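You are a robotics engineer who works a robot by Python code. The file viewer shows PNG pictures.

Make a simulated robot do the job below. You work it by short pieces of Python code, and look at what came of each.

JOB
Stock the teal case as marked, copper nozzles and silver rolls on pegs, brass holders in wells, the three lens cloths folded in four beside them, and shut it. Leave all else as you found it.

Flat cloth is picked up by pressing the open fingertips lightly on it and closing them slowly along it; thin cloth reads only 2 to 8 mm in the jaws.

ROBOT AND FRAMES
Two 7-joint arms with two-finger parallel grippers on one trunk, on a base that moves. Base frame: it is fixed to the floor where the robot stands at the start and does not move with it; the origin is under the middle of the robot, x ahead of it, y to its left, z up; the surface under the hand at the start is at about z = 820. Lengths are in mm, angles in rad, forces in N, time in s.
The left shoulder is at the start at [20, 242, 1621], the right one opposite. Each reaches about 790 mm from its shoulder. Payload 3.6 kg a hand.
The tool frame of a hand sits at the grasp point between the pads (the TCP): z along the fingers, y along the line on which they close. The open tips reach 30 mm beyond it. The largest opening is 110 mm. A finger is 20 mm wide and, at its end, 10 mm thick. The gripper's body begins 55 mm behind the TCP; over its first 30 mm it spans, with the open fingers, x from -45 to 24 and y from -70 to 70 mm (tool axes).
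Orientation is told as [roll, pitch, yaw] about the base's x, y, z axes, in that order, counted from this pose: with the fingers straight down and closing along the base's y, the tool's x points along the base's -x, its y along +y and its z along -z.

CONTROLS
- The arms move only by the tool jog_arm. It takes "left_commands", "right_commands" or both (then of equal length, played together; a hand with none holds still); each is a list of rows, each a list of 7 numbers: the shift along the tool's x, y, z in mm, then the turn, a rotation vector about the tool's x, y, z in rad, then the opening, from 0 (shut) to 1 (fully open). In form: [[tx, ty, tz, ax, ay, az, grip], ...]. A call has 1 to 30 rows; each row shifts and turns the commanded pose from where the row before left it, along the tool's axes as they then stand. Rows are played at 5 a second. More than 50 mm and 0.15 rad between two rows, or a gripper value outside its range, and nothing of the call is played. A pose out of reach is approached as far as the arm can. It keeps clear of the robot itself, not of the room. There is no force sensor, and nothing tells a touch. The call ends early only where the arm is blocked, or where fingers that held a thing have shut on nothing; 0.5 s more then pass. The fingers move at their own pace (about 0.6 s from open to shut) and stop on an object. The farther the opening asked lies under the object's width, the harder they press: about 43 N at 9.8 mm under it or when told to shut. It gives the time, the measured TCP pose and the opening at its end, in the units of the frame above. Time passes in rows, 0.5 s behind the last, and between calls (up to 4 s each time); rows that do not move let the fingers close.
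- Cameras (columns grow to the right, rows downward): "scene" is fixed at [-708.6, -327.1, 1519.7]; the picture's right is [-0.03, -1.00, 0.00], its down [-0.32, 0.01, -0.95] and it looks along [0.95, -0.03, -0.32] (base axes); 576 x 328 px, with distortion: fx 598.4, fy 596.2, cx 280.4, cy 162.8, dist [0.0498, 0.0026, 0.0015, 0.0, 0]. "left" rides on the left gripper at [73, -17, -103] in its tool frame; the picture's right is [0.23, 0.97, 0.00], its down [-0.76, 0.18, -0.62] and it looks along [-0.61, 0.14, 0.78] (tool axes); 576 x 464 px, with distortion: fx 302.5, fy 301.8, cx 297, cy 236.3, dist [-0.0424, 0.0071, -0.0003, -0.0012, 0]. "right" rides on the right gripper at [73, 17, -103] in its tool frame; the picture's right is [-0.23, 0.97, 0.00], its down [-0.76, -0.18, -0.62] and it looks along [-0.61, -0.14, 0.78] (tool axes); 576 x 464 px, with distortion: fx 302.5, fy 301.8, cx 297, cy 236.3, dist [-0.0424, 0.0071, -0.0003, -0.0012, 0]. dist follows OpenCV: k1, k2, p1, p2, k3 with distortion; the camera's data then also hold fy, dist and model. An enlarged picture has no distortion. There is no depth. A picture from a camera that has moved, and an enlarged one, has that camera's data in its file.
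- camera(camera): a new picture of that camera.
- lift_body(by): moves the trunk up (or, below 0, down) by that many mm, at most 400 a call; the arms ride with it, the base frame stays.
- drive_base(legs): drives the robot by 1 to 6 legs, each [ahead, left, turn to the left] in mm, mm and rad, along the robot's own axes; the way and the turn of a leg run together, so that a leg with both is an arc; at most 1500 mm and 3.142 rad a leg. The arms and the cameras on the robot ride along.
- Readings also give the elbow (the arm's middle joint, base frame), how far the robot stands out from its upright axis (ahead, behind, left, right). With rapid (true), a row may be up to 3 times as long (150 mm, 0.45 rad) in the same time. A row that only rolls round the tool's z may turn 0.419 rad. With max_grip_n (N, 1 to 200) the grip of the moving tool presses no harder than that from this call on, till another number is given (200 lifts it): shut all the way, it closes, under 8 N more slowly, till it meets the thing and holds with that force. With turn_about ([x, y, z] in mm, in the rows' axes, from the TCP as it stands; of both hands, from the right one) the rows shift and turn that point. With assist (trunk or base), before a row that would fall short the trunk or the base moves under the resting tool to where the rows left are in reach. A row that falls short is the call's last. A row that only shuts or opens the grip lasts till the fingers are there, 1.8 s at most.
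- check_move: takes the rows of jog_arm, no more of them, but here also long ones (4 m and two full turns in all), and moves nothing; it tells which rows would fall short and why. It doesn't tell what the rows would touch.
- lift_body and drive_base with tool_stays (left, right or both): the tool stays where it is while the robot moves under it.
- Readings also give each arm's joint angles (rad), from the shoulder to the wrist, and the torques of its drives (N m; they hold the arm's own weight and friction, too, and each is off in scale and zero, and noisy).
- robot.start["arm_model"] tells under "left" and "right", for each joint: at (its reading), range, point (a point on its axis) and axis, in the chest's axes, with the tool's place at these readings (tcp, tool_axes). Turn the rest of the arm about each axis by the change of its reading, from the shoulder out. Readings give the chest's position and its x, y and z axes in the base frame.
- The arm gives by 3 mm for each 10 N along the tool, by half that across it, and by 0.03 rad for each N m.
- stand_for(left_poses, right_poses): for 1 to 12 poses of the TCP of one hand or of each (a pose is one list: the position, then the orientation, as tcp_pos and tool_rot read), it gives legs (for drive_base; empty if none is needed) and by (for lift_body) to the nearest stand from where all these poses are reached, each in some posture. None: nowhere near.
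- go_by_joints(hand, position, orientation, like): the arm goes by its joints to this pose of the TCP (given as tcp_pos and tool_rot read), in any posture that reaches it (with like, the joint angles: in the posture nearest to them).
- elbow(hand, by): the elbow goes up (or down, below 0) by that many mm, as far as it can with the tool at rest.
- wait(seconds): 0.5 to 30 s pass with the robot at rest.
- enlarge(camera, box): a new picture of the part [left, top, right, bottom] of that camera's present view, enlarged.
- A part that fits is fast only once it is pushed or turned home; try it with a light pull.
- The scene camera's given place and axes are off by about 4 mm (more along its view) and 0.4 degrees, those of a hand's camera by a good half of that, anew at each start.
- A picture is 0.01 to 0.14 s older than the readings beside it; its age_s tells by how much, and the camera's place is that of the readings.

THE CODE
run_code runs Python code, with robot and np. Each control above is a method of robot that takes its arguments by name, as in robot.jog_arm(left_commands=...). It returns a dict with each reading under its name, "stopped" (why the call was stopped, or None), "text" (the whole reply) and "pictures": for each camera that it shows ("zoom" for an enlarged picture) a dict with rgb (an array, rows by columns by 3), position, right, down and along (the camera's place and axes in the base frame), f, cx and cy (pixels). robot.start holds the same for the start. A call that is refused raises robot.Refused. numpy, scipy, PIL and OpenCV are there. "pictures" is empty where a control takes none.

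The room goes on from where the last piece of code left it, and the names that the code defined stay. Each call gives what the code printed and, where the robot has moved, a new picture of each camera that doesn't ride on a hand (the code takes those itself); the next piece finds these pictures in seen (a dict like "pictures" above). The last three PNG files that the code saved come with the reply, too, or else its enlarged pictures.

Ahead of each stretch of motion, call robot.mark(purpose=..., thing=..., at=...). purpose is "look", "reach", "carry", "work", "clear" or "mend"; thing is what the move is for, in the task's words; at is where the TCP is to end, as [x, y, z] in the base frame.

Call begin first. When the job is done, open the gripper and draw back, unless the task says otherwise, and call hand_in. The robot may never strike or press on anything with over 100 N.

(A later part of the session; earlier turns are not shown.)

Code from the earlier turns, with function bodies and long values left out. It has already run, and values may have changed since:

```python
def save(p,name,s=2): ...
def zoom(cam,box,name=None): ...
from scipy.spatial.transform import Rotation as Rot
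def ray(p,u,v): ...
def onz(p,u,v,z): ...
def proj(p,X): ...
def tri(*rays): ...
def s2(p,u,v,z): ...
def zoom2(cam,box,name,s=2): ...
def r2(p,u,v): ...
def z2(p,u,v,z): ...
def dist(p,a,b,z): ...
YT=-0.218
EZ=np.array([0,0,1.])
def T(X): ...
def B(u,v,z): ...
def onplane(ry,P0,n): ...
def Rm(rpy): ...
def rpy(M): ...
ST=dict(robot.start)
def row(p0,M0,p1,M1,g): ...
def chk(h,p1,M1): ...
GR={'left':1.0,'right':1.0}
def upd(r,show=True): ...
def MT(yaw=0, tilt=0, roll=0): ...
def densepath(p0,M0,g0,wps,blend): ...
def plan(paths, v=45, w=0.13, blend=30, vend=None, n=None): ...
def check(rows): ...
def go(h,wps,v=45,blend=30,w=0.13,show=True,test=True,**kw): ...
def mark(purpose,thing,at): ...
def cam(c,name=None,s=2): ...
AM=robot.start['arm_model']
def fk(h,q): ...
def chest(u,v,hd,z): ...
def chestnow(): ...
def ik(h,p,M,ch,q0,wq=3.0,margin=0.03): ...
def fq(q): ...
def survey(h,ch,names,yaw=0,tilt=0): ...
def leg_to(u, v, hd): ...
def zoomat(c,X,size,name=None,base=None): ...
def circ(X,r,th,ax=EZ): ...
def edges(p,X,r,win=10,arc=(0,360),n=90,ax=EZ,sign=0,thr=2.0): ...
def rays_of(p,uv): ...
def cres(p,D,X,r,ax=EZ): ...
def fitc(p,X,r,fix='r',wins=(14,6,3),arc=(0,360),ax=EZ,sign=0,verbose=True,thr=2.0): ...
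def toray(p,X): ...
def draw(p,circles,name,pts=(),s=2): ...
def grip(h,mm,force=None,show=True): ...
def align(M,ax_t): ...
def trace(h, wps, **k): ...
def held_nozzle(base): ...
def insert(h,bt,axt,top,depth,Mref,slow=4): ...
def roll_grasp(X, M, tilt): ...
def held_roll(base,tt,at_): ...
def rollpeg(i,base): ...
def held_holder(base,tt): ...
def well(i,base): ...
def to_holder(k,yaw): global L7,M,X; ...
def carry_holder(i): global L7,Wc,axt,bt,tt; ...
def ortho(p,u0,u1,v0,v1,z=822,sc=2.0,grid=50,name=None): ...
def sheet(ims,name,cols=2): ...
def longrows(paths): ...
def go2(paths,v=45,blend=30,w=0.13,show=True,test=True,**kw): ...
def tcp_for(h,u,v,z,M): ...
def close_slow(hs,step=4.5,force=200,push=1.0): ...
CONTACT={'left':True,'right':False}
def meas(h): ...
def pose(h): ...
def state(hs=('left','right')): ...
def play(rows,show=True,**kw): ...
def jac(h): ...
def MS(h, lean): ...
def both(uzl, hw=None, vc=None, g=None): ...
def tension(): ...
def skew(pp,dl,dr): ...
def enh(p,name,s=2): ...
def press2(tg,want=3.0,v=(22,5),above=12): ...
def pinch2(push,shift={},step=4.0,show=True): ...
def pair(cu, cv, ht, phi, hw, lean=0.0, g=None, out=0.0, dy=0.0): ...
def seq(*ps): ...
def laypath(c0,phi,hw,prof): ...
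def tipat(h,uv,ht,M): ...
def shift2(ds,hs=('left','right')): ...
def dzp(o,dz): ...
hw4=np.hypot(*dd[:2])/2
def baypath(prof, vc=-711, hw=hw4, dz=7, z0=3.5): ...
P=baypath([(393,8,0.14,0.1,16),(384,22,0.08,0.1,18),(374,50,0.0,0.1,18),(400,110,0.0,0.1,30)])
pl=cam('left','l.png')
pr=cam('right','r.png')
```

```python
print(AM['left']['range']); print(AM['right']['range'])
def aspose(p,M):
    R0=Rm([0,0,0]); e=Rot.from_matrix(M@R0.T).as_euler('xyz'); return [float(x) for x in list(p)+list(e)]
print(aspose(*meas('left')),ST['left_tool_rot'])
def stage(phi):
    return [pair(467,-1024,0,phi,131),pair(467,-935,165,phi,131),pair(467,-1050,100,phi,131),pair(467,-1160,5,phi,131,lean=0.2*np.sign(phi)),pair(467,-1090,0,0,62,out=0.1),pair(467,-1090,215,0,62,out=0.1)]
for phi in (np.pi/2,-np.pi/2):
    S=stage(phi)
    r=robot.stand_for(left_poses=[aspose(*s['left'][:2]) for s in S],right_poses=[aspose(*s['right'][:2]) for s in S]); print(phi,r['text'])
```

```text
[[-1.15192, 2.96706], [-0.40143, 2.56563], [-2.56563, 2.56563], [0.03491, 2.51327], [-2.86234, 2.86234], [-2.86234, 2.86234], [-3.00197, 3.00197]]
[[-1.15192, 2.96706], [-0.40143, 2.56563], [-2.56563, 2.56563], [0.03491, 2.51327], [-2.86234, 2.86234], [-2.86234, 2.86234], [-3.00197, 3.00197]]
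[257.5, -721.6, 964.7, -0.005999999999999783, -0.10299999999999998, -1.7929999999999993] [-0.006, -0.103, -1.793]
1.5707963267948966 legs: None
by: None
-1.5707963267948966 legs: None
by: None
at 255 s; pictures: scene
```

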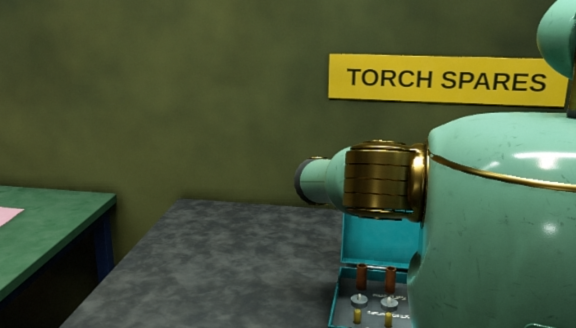

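```python
def chest_at(u,v,hd,z=1225):
    # bowed chest as it is now, moved to another stand
    x,y,h0=ST['robot x, y, heading']; c,C=chestnow(); R=Rot.from_euler('z',YT+hd-h0).as_matrix()
    rel=c-np.array([x,y,0]); rel[2]=z
    return B(u,v,0)+R@rel,R@C
def torso_gap(X,ch):
    d=ch[1].T@(X-ch[0]); d=Rot.from_euler('z',-np.arctan2(ch[1][1,0],ch[1][0,0])).as_matrix()@(X-ch[0])
    r=np.hypot(d[0]/130,d[1]/190); return (r-1)*np.hypot(d[0],d[1])/r
def evalstand(u,v,hd,S,z=1225,verbose=False):
    ch=chest_at(u,v,hd,z); worst=0; gap=1e9; mel=9
    for h in ('left','right'):
        q=np.array([1.25,0.45,-1.4,1.8,1.8,-1.9,0.])
        for i,s in enumerate(S):
            p,M=s[h][:2]
            q,e,el=ik(h,p,M,ch,q,wq=1.0)
            if i==0: q,e,el=ik(h,p,M,ch,q,wq=1.0)
            g=min(torso_gap(p-235*M[:,2],ch)-45,torso_gap(p+M@[73,0,-103],ch)-30,*[torso_gap(p+M@[0,y,-80],ch)-25 for y in (-70,70)])
            worst=max(worst,e); gap=min(gap,g); mel=min(mel,q[3])
            if verbose: print(h,T(p),fq(q),'e%.0f gap %.0f'%(e,g),el)
    return worst,gap,mel
res=[]
for phi in (np.pi/2,-np.pi/2):
    S=stage(phi)
    for hd in np.sign(phi)*np.array([0,0.3,0.55]):
        for u in (30,70,110):
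            for v in range(-800,-1301,-75):
                if np.hypot(u-342,v+1317)<300: continue
                w,g,m=evalstand(u,v,hd,S)
                if w<3: res.append((round(phi,2),round(hd,2),u,v,round(w,1),round(g),round(m,2)))
for x in res: print(x)
```

```text
(1.57, np.float64(0.0), 70, -1025, np.float64(0.0), -7, np.float64(0.81))
(1.57, np.float64(0.3), 30, -1100, np.float64(1.3), 38, np.float64(0.74))
(1.57, np.float64(0.3), 70, -1100, np.float64(0.0), -3, np.float64(1.03))
(1.57, np.float64(0.3), 70, -1175, np.float64(2.9), -10, np.float64(0.37))
(1.57, np.float64(0.3), 110, -1100, np.float64(0.0), -44, np.float64(1.24))
(1.57, np.float64(0.55), 30, -1175, np.float64(0.0), 24, np.float64(0.85))
(1.57, np.float64(0.55), 70, -1175, np.float64(0.0), -18, np.float64(1.09))
(-1.57, np.float64(-0.0), 110, -1100, np.float64(0.0), -42, np.float64(0.75))
(-1.57, np.float64(-0.3), 70, -1025, np.float64(0.0), -10, np.float64(0.63))
(-1.57, np.float64(-0.55), 70, -950, np.float64(0.0), -18, np.float64(0.71))
(-1.57, np.float64(-0.55), 110, -950, np.float64(0.0), -61, np.float64(0.96))
at 255 s; pictures: none, as the robot has not moved
```

```python
def stage(phi):
    return [pair(467,-1024,0,phi,131),pair(467,-945,165,phi,131),pair(467,-1060,100,phi,131),pair(467,-1170,5,phi,131,lean=0.2*np.sign(phi)),pair(467,-1100,0,0,62,out=0.1),pair(467,-1100,215,0,62,out=0.1)]
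S=stage(np.pi/2)
print(evalstand(55,-1020,0,S,verbose=True))
r=robot.stand_for(left_poses=[aspose(*s['left'][:2]) for s in S[:4]],right_poses=[aspose(*s['right'][:2]) for s in S[:4]]); print(r['text'])
```

```text
left [  336. -1024.   852.] [1.11 0.22 -1.67 1.98 1.60 -1.94 2.42] e0 gap 8 [ 373.6 -737.2 1051.8]
left [ 336. -945. 1017.] [1.59 0.47 -1.55 2.38 2.15 -1.98 2.56] e0 gap 18 [ 404.9 -664.1 1195.8]
left [  336. -1060.   952.] [1.43 0.08 -1.64 2.03 1.94 -1.95 2.59] e0 gap 11 [ 416.8 -782.  1141.4]
left [  336.  -1176.    856.4] [1.01 -0.37 -1.57 1.28 1.73 -2.27 2.46] e4 gap 61 [ 332.  -918.4 1046.7]
left [  467.  -1035.    851.9] [0.98 0.18 -1.28 1.59 1.53 -1.94 0.32] e0 gap 147 [ 356.8 -748.8 1026.6]
left [  467.  -1035.   1066.9] [1.57 0.22 -1.33 1.76 2.22 -2.10 0.67] e0 gap 147 [ 423.5 -737.  1192.6]
right [  598.  -1024.    849.5] [1.24 -0.02 -1.39 0.87 1.63 -1.71 -1.74] e0 gap 328 [  397.7 -1225.8  1094.3]
right [ 598.  -945.  1014.5] [1.54 -0.22 -1.32 0.77 1.95 -2.04 -1.50] e0 gap 333 [  410.1 -1164.6  1187. ]
right [  598.  -1060.    949.5] [1.38 0.16 -1.34 1.18 1.87 -1.98 -1.51] e0 gap 330 [  414.3 -1283.7  1135.4]
right [  598.  -1176.    853.9] [1.12 0.48 -1.20 1.26 1.72 -1.63 -1.97] e0 gap 357 [  364.1 -1380.5  1076.1]
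right [  467.  -1165.    849.4] [1.03 0.68 -1.35 1.86 1.60 -1.71 0.09] e0 gap 176 [  325.4 -1434.6  1069.3]
right [  467.  -1165.   1064.4] [1.62 0.74 -1.39 2.05 2.27 -1.98 0.39] e0 gap 176 [  363.5 -1451.   1211.1]
(np.float64(4.290788604730867), np.float64(8.25210586718103), np.float64(0.7677653332432932))
legs: [[375.0, -900.0, 0.0], [0.0, 0.0, 1.571]]
by: -200.0
at 255 s; pictures: scene
```

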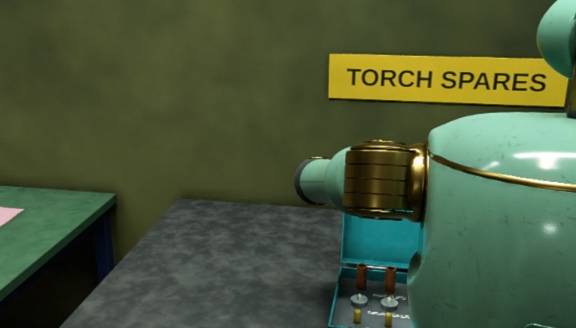

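```python
for hd in (0.1,0.2,0.3):
    for u in (30,45,60):
        for v in (-1040,-1065,-1090,-1115):
            w,g,m=evalstand(u,v,hd,S)
            if w<1: print(hd,u,v,round(w,1),round(g),round(m,2))
```

```text
0.1 30 -1065 0.0 33 0.36
0.1 45 -1065 0.0 18 0.63
0.1 60 -1065 0.0 3 0.78
0.1 60 -1090 0.0 5 0.57
0.2 30 -1090 0.0 35 0.57
0.2 45 -1090 0.0 20 0.74
0.2 45 -1115 0.0 25 0.48
0.2 60 -1090 0.0 5 0.87
0.2 60 -1115 0.0 10 0.68
0.3 30 -1115 0.0 37 0.7
0.3 45 -1115 0.0 21 0.83
0.3 60 -1115 0.0 6 0.94
at 255 s; pictures: none, as the robot has not moved
```

```python
lg=leg_to(42,-1088,0.2); print(lg)
mark('reach','yellow lens cloth',B(336,-1020,900))
r=robot.drive_base(legs=[lg]); upd(r); print(r['stopped'])
pl=cam('left','l.png'); pr=cam('right','r.png')
sheet([ortho(pl,280,680,-1250,-830,sc=1.4),ortho(pr,280,680,-1250,-830,sc=1.4)],'c.png')
```

```text
[-113.59200712160019, -371.52965430415225, 0.191]
left T [ 316.6 -974.5  964.4] rpy ['-0.004', '-0.103', '-1.381'] open 30.1 lag [ -90.4 -325.5   -0.3] elbowT [ 291.4 -668.9 1114. ] q [1.29 0.48 -1.47 2.32 1.90 -2.01 0.88]
right T [  327.  -1098.4   962.4] rpy ['0.002', '-0.099', '1.764'] open 30.4 lag [ -66.1 -325.4   -1.2] elbowT [  440.6 -1383.3  1136. ] q [1.38 0.52 -1.58 2.39 1.85 -1.90 0.90]
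t 258.4 baseT [   35.6 -1089.4] hd 0.203 chestT [   81.2 -1079.5  1224.8]
None
at 258 s; pictures: scene, l.png, r.png, c.png
```

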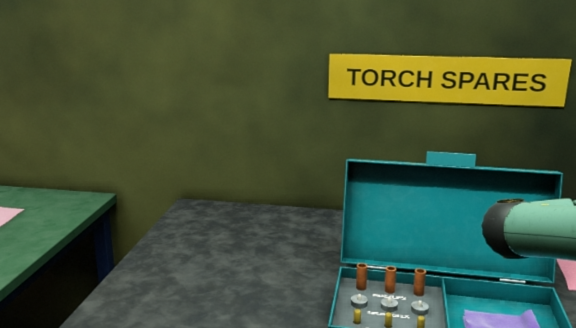

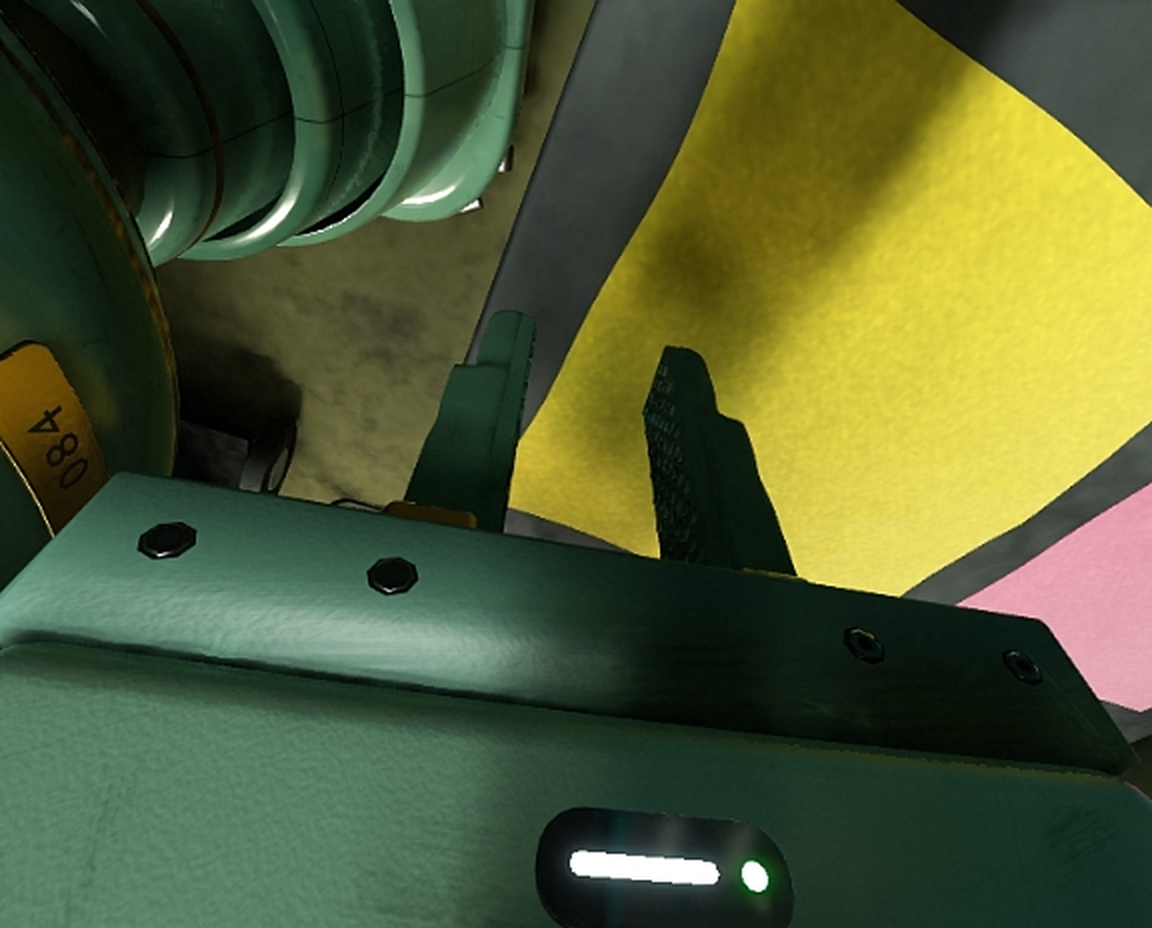

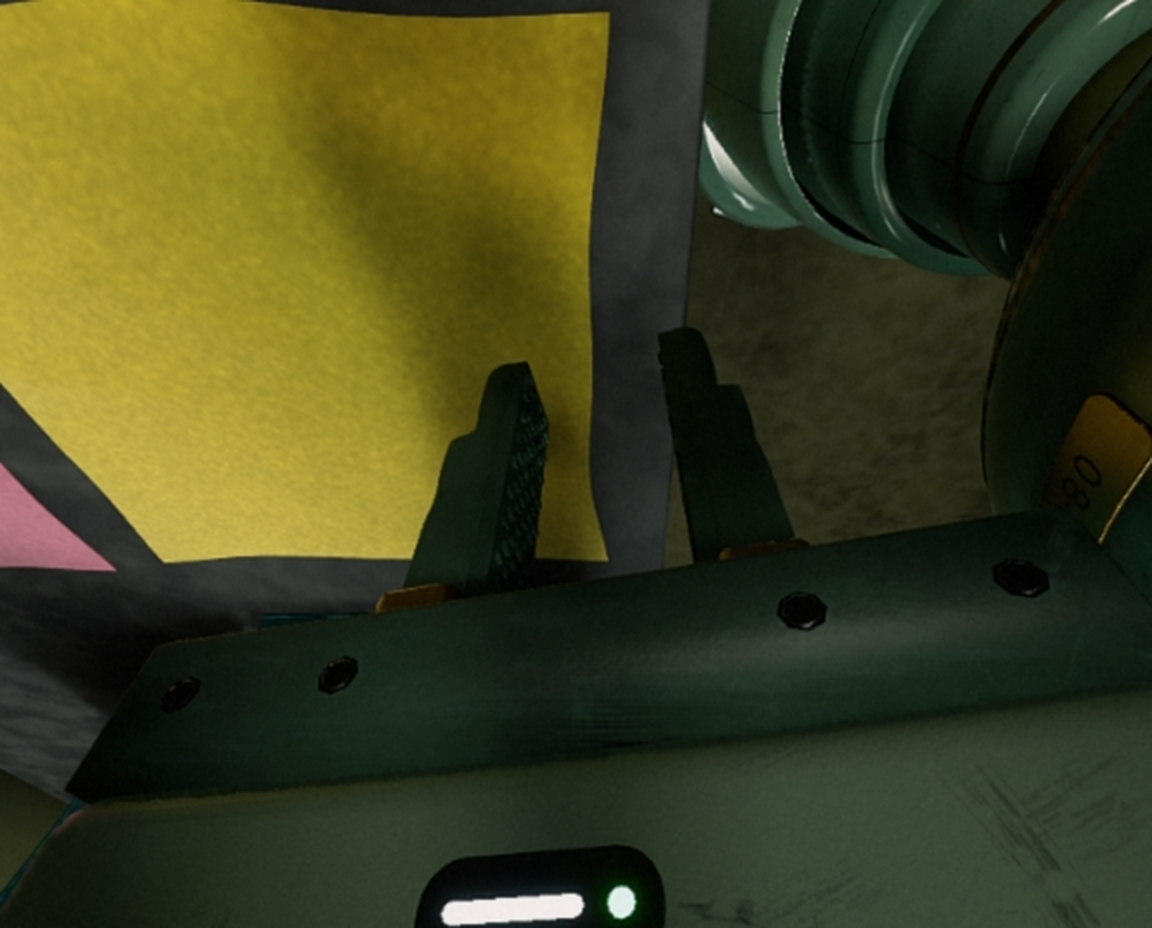

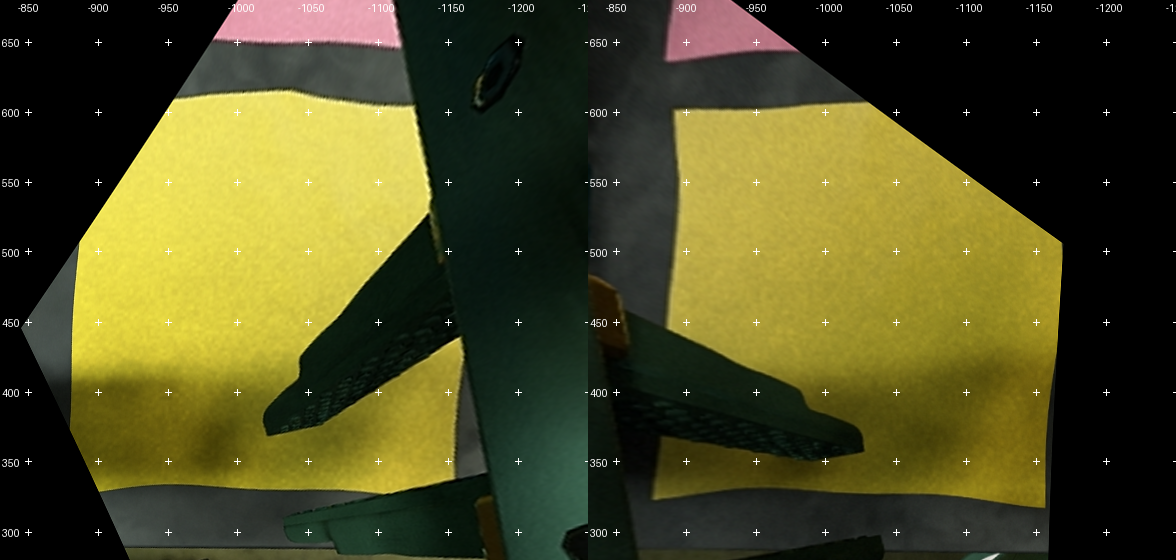

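```python
py=np.radians(87.5)
P=seq(pair(400,-1035,105,np.radians(50),90,g=38,out=0.03),pair(471,-1023,60,py,129,g=38))
rest=seq(pair(471,-1023,0,py,129),pair(471,-1010,90,py,129),pair(471,-948,165,py,129),pair(471,-1060,100,py,129),pair(471,-1172,5,py,129,lean=-0.2))
for ln in (-0.2,0.2):
    o=pair(471,-1172,5,py,129,lean=ln); print(ln,T(o['left'][0]))
print(check(plan(P,v=45,w=0.145)))
print(check(longrows({h:P[h]+rest[h] for h in P})))
```

```text
-0.2 [  342.4 -1160.4   856.4]
0.2 [  341.9 -1172.3   856.4]
every row is in reach
every row is in reach
at 258 s; pictures: scene
```

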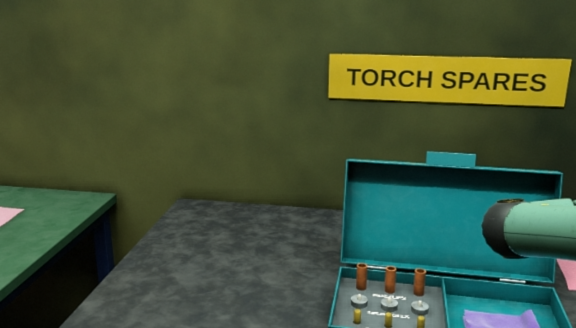

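```python
mark('reach','yellow lens cloth',P['left'][-1][0])
go2(P,v=45,w=0.145,blend=40)
pl=cam('left','l.png'); pr=cam('right','r.png')
sheet([ortho(pl,280,680,-1250,-830,sc=1.4),ortho(pr,280,680,-1250,-830,sc=1.4)],'c.png')
```

```text
left T [  342.  -1016.8   911.3] rpy ['0.003', '-0.002', '-0.044'] open 37.0 lag [-0.1  0.6 -0.7] elbowT [ 326.4 -728.7 1120. ] q [1.36 0.26 -1.69 2.05 1.80 -1.88 2.17]
right T [  599.5 -1027.7   910. ] rpy ['-0.004', '-0.003', '3.098'] open 37.5 lag [-0.3  1.   0.5] elbowT [  434.  -1266.1  1104.1] q [1.27 0.13 -1.22 1.06 1.71 -1.96 -1.40]
t 261.1 baseT [   35.6 -1089.1] hd 0.203 chestT [   80.9 -1078.6  1224.6]
at 261 s; pictures: scene, l.png, r.png, c.png
```

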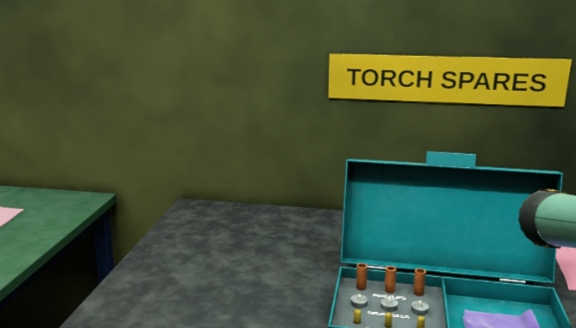

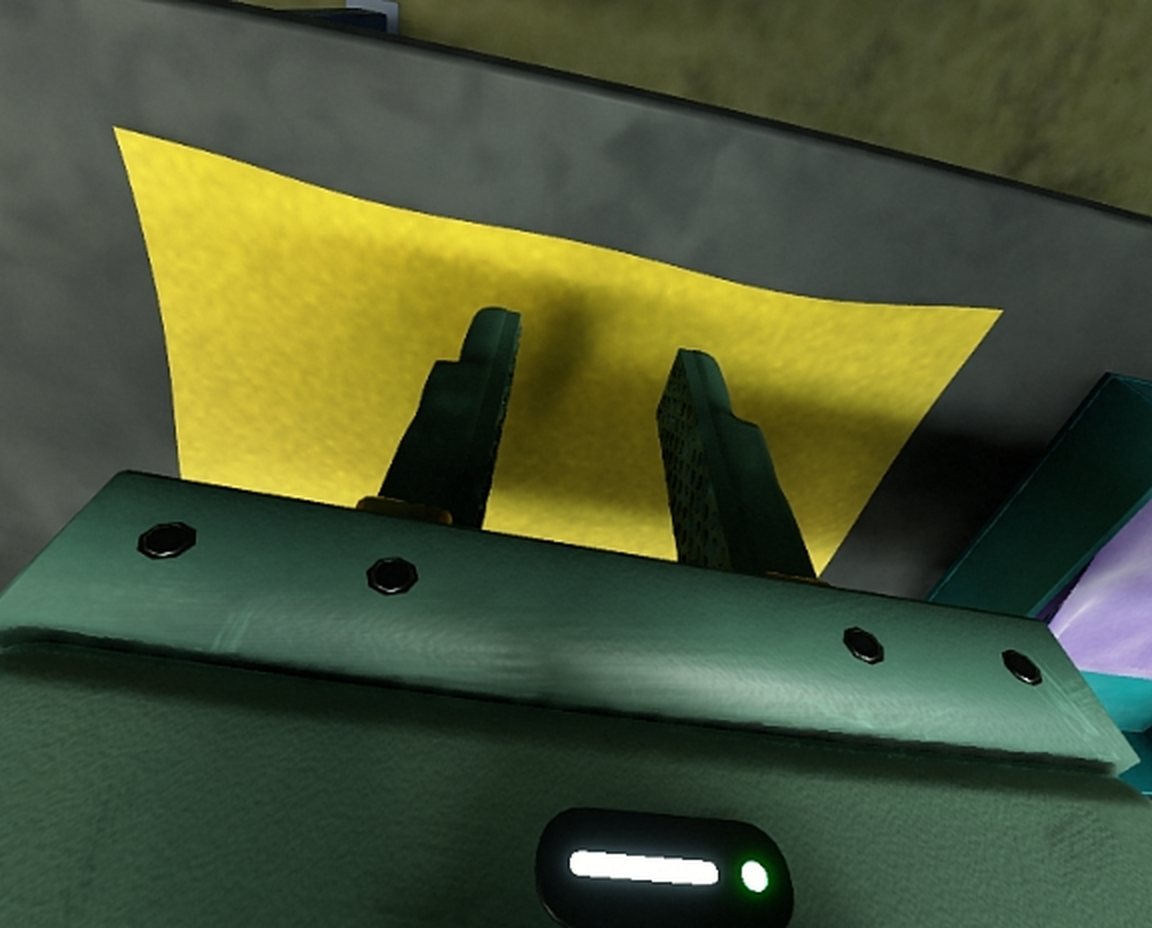

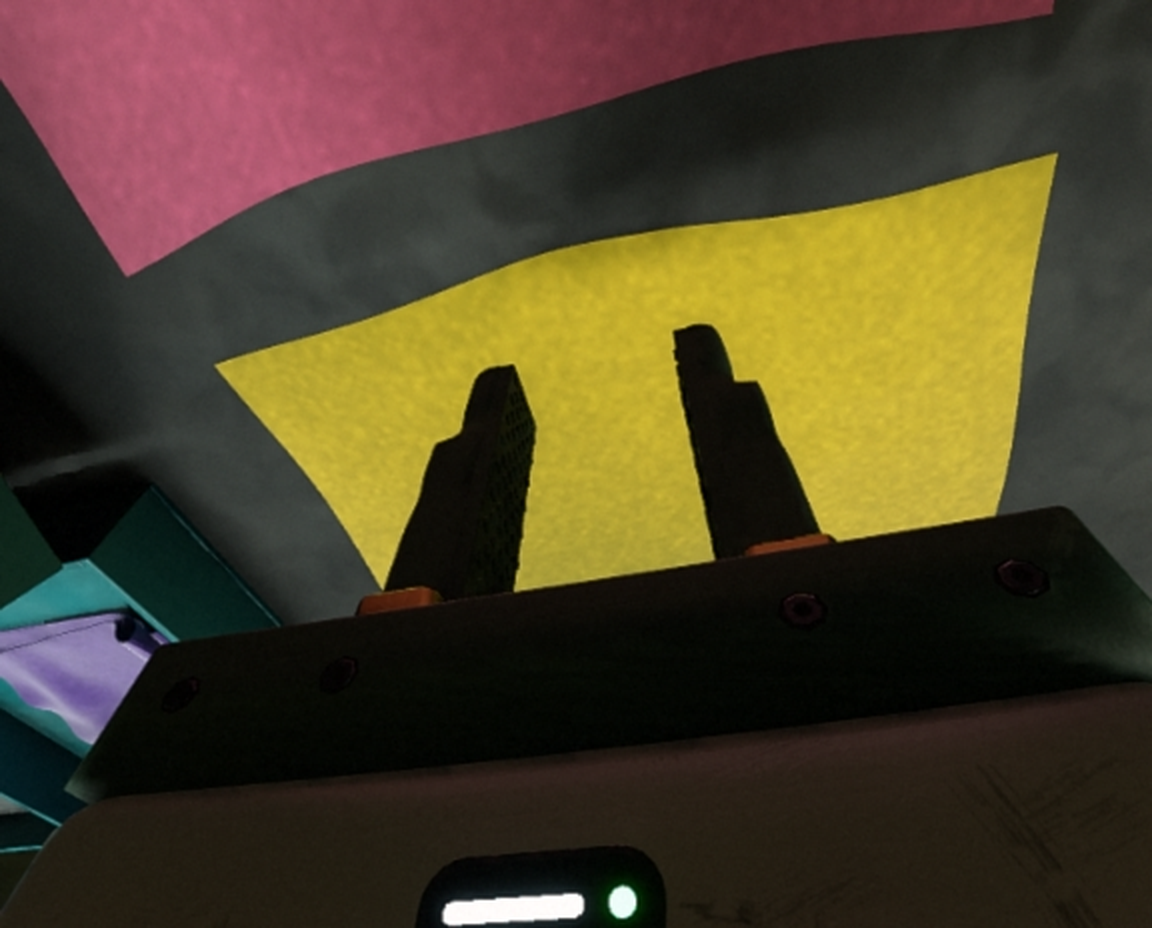

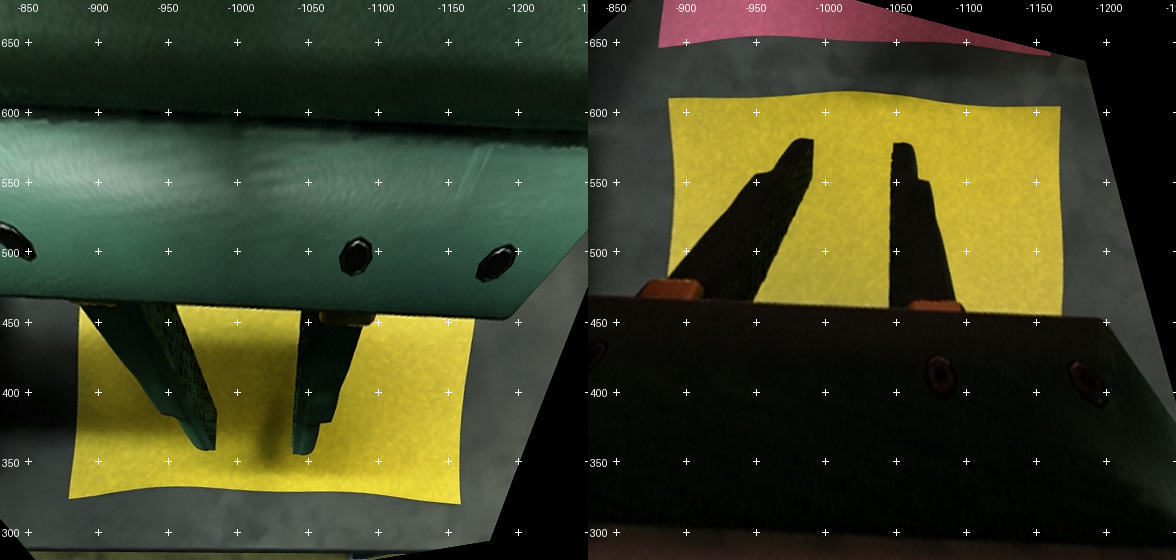

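```python
n1=T(z2(pl,114,127,821)); n2=T(z2(pl,1003,310,821)); nm=T(z2(pl,600,245,821))
f1=T(z2(pr,1057,153,821)); f2=T(z2(pr,215,365,821)); fm=T(z2(pr,595,240,821))
print(n1,n2,nm,(n1+n2)/2,np.linalg.norm(n1-n2)); print(f1,f2,fm,(f1+f2)/2,np.linalg.norm(f1-f2))
print('pink',T(z2(pr,128,277,821)),T(z2(pr,1053,14,821)),T(z2(pr,590,106,821)))
def pinch2(push,step=4.0,show=True):
    hs=list(push); n=max(2,int(max(GR[h] for h in hs)*110//step)); rows={}
    for h in hs:
        p,M=pose(h); k=max(2,min(n,int(GR[h]*110//3.3))); up=M.T@EZ
        rows[h]=[list(map(float,-push[h]*up))+[0,0,0,float(GR[h])]]+[list(map(float,-0.03*up))+[0,0,0,float(GR[h]*(1-(i+1)/k))] for i in range(k)]+[list(map(float,-0.03*up))+[0,0,0,0.]]*(n-k)+[[0,0,0,0,0,0,0.]]
    play(rows,show=show,max_grip_n=200)
PP=pair(471,-1023,0,py,129)
tg={'left':(tipat('left',(nm[0]+12,(n1[1]+n2[1])/2+1.5),-1.5,PP['left'][1]),PP['left'][1],37/110),'right':(tipat('right',(fm[0]-12.5,(f1[1]+f2[1])/2+1.5),-1.5,PP['right'][1]),PP['right'][1],37/110)}
mark('reach','yellow lens cloth',tg['left'][0])
push=press2(tg,want=3.0,v=(28,5)); print(push)
```

```text
[  320.1 -1159.5   821. ] [ 323.9 -878.2  821. ] [  329.  -1017.2   821. ] [  322.  -1018.8   821. ] 281.33725509786603
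[  603.5 -1168.1   821. ] [ 609.1 -887.   821. ] [  614.1 -1030.8   821. ] [  606.3 -1027.6   821. ] 281.18956802143504
pink [ 645.4 -879.9  821. ] [  639.4 -1161.4   821. ] [  649.9 -1039.5   821. ]
left T [  343.4 -1016.6   853.3] rpy ['-0.004', '-0.003', '-0.045'] open 37.0 lag [-0.2 -0.2  2.8] elbowT [ 309.1 -730.6 1080.2] q [1.22 0.26 -1.73 1.95 1.61 -1.80 2.05]
right T [  603.5 -1024.3   850.3] rpy ['0.002', '0.005', '3.096'] open 37.3 lag [ 0.4 -0.4  2.3] elbowT [  419.8 -1243.6  1083.9] q [1.20 0.05 -1.23 0.87 1.55 -1.78 -1.58]
t 262.5 baseT [   35.6 -1089.1] hd 0.203 chestT [   79.8 -1079.1  1224.9]
lag {'left': np.float64(2.7999999999999545), 'right': np.float64(2.2999999999999545)}
{'left': 0.20000000000004547, 'right': 0.7000000000000455}
at 263 s; pictures: scene
```

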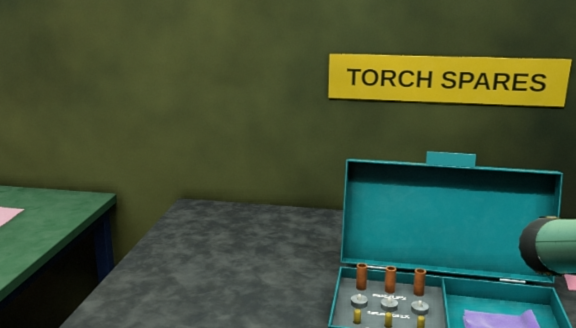

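```python
pinch2(push)
pl=cam('left','l.png'); pr=cam('right','r.png')
```

```text
left T [  343.4 -1016.8   853.3] rpy ['0.000', '-0.002', '-0.046'] open 1.8 lag [-0.2 -0.4  3.3] elbowT [ 309.4 -731.2 1081.3] q [1.23 0.26 -1.73 1.95 1.61 -1.80 2.06]
right T [  603.3 -1023.8   850.2] rpy ['0.003', '0.009', '3.096'] open 1.8 lag [0.2 0.1 3.2] elbowT [  419.9 -1243.7  1083. ] q [1.19 0.05 -1.23 0.87 1.54 -1.78 -1.57]
t 289.6 baseT [   35.6 -1089.1] hd 0.203 chestT [   79.8 -1079.2  1224.6]
at 290 s; pictures: scene, l.png, r.png
```

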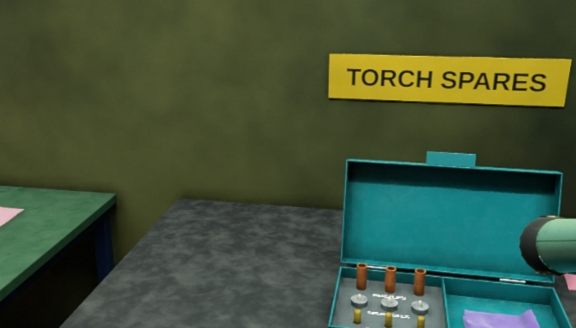

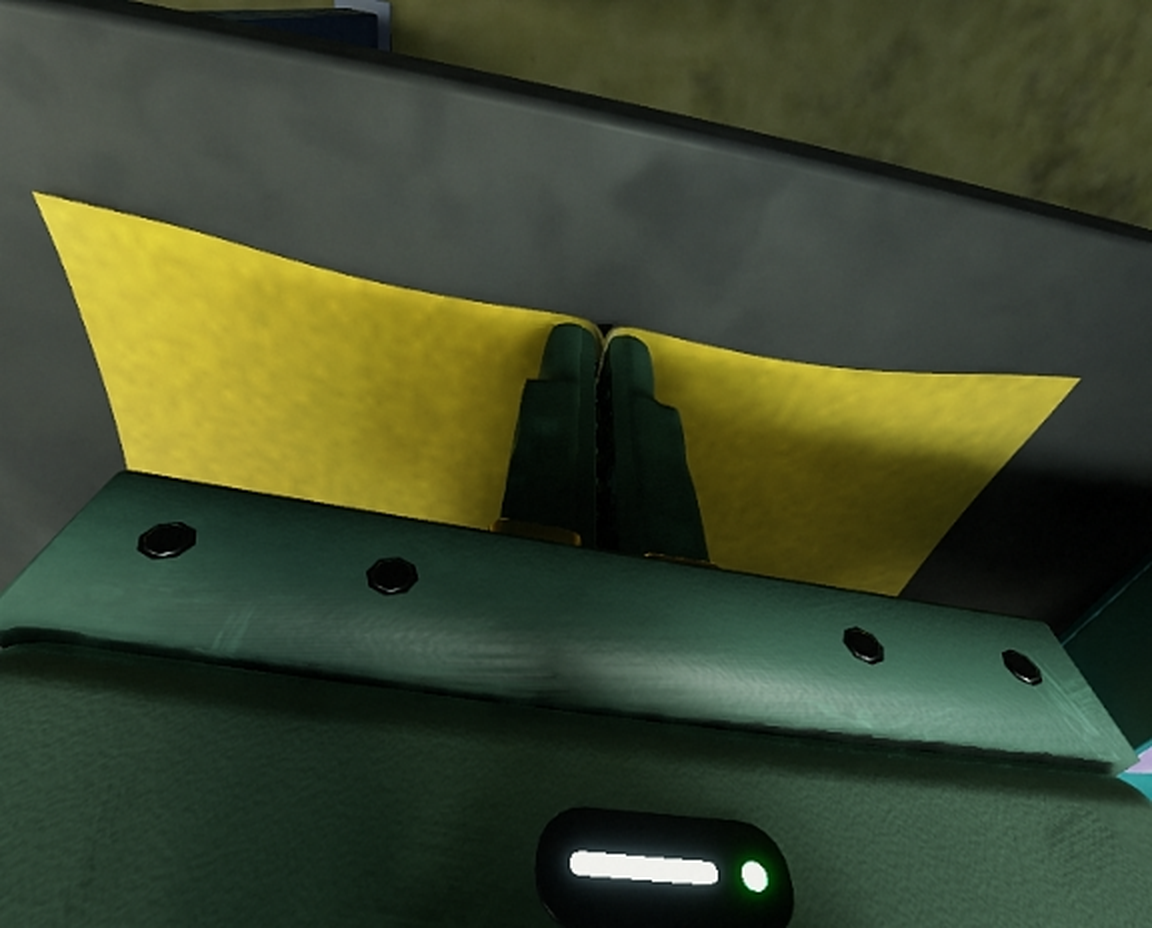

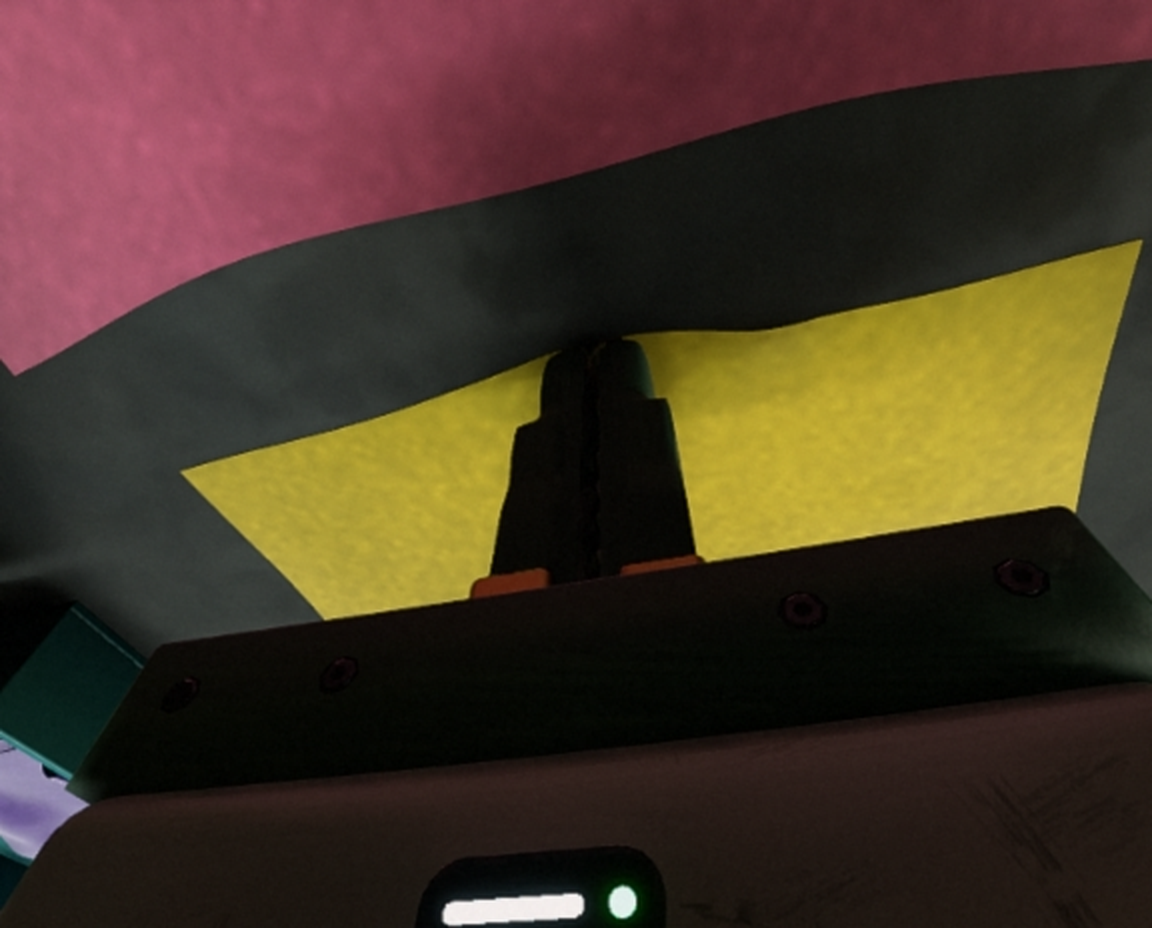

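```python
def pairnow():
    tp={h:T(pose(h)[0]+30*pose(h)[1][:,2]) for h in ('left','right')}
    cc=(tp['left']+tp['right'])/2; dd=tp['left']-tp['right']
    return cc,np.arctan2(-dd[0],dd[1]),np.hypot(*dd[:2])/2
cc,py,hwy=pairnow(); print(cc,np.degrees(py),hwy)
hwy+=0.7
P=seq(pair(cc[0],cc[1],70,py,hwy,dy=-0.01),pair(cc[0]-1,-1008,142,py,hwy),pair(470,-950,158,np.pi/2,hwy))
P2=seq(pair(470,-975,140,np.pi/2,hwy,lean=0.02),pair(470,-1062,103,np.pi/2,hwy,lean=0.1),pair(470,-1127,48,np.pi/2,hwy,lean=0.18),pair(470,-1175,5,np.pi/2,hwy,lean=0.2))
print(check(longrows({h:P[h]+P2[h] for h in P})))
mark('work','fold yellow lens cloth',P['left'][-1][0])
go2(P,v=[28,35,30],blend=25)
CONTACT['left']=CONTACT['right']=False
tension()
a=zoom2('left',[220,70,380,199],'a.png'); b=zoom2('right',[220,70,380,199],'b.png')
```

```text
[  473.4 -1020.2   818.5] 88.34156929207384 129.82436728227407
every row is in reach
left T [ 339.6 -949.3 1011.1] rpy ['-0.004', '-0.003', '-0.005'] open 1.8 lag [0.1 0.7 1.1] elbowT [ 309.2 -660.9 1202.1] q [1.61 0.49 -1.58 2.27 2.11 -1.92 2.18]
right T [ 599.8 -950.  1007.4] rpy ['0.003', '0.005', '3.140'] open 1.8 lag [-0.8  0.  -0.1] elbowT [  429.  -1182.3  1170.9] q [1.48 -0.14 -1.16 0.76 1.83 -2.11 -1.38]
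t 291.7 baseT [   35.6 -1089.2] hd 0.203 chestT [   80.9 -1078.9  1224.9]
push (u,v) N [array([ 0.5, -0.2]), array([0.8, 0.3])]
at 292 s; pictures: scene, a.png, b.png
```

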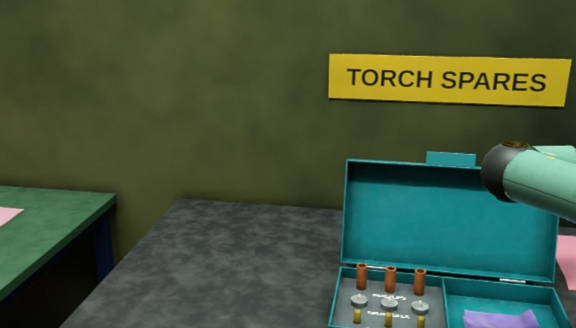

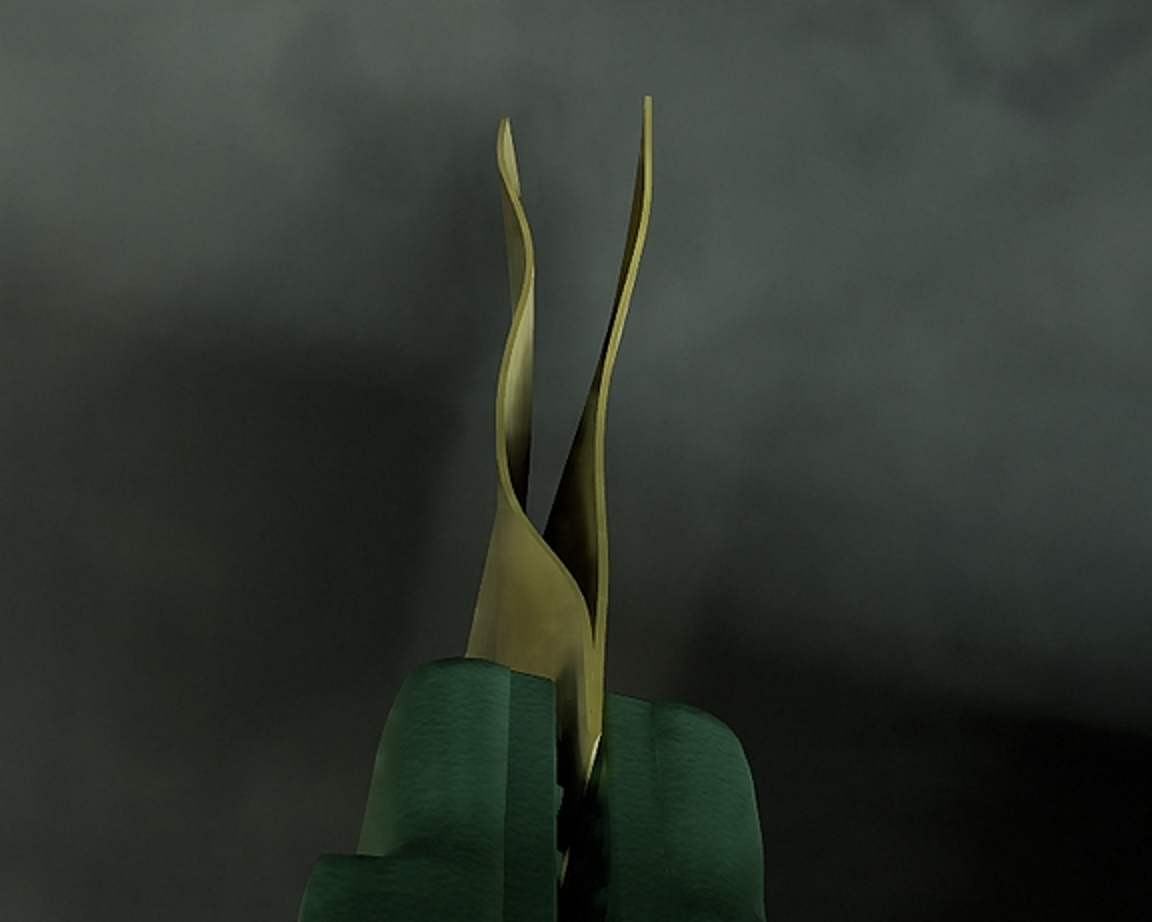

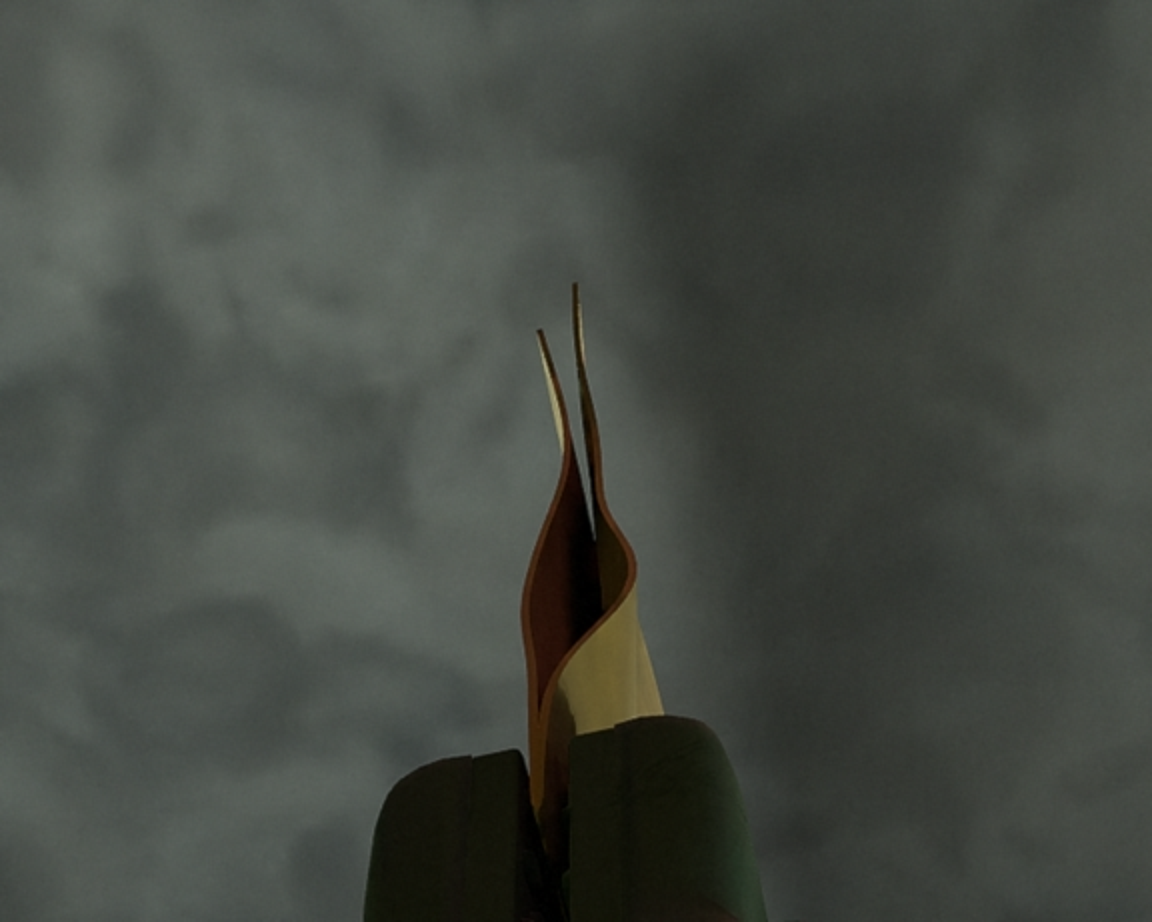

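```python
mark('work','fold yellow lens cloth',P2['left'][-1][0])
go2(P2,v=28,blend=30)
pl=cam('left','l.png'); pr=cam('right','r.png')
sheet([ortho(pl,280,680,-1250,-950,sc=1.8),ortho(pr,280,680,-1250,-950,sc=1.8)],'c.png')
```

```text
left T [  339.7 -1181.1   855.3] rpy ['0.200', '0.005', '0.002'] open 1.8 lag [ 0.2 -0.1 -1.1] elbowT [ 323.1 -936.2 1101. ] q [1.25 -0.41 -1.83 1.31 1.85 -1.96 2.24]
right T [  600.9 -1181.4   853.6] rpy ['-0.196', '0.000', '3.142'] open 1.8 lag [ 0.4 -0.4 -0.3] elbowT [  389.5 -1416.3  1052. ] q [0.96 0.58 -0.98 1.40 1.63 -1.74 -1.78]
t 294.8 baseT [   35.6 -1089.1] hd 0.204 chestT [   80.8 -1079.   1224.7]
at 295 s; pictures: scene, l.png, r.png, c.png
```

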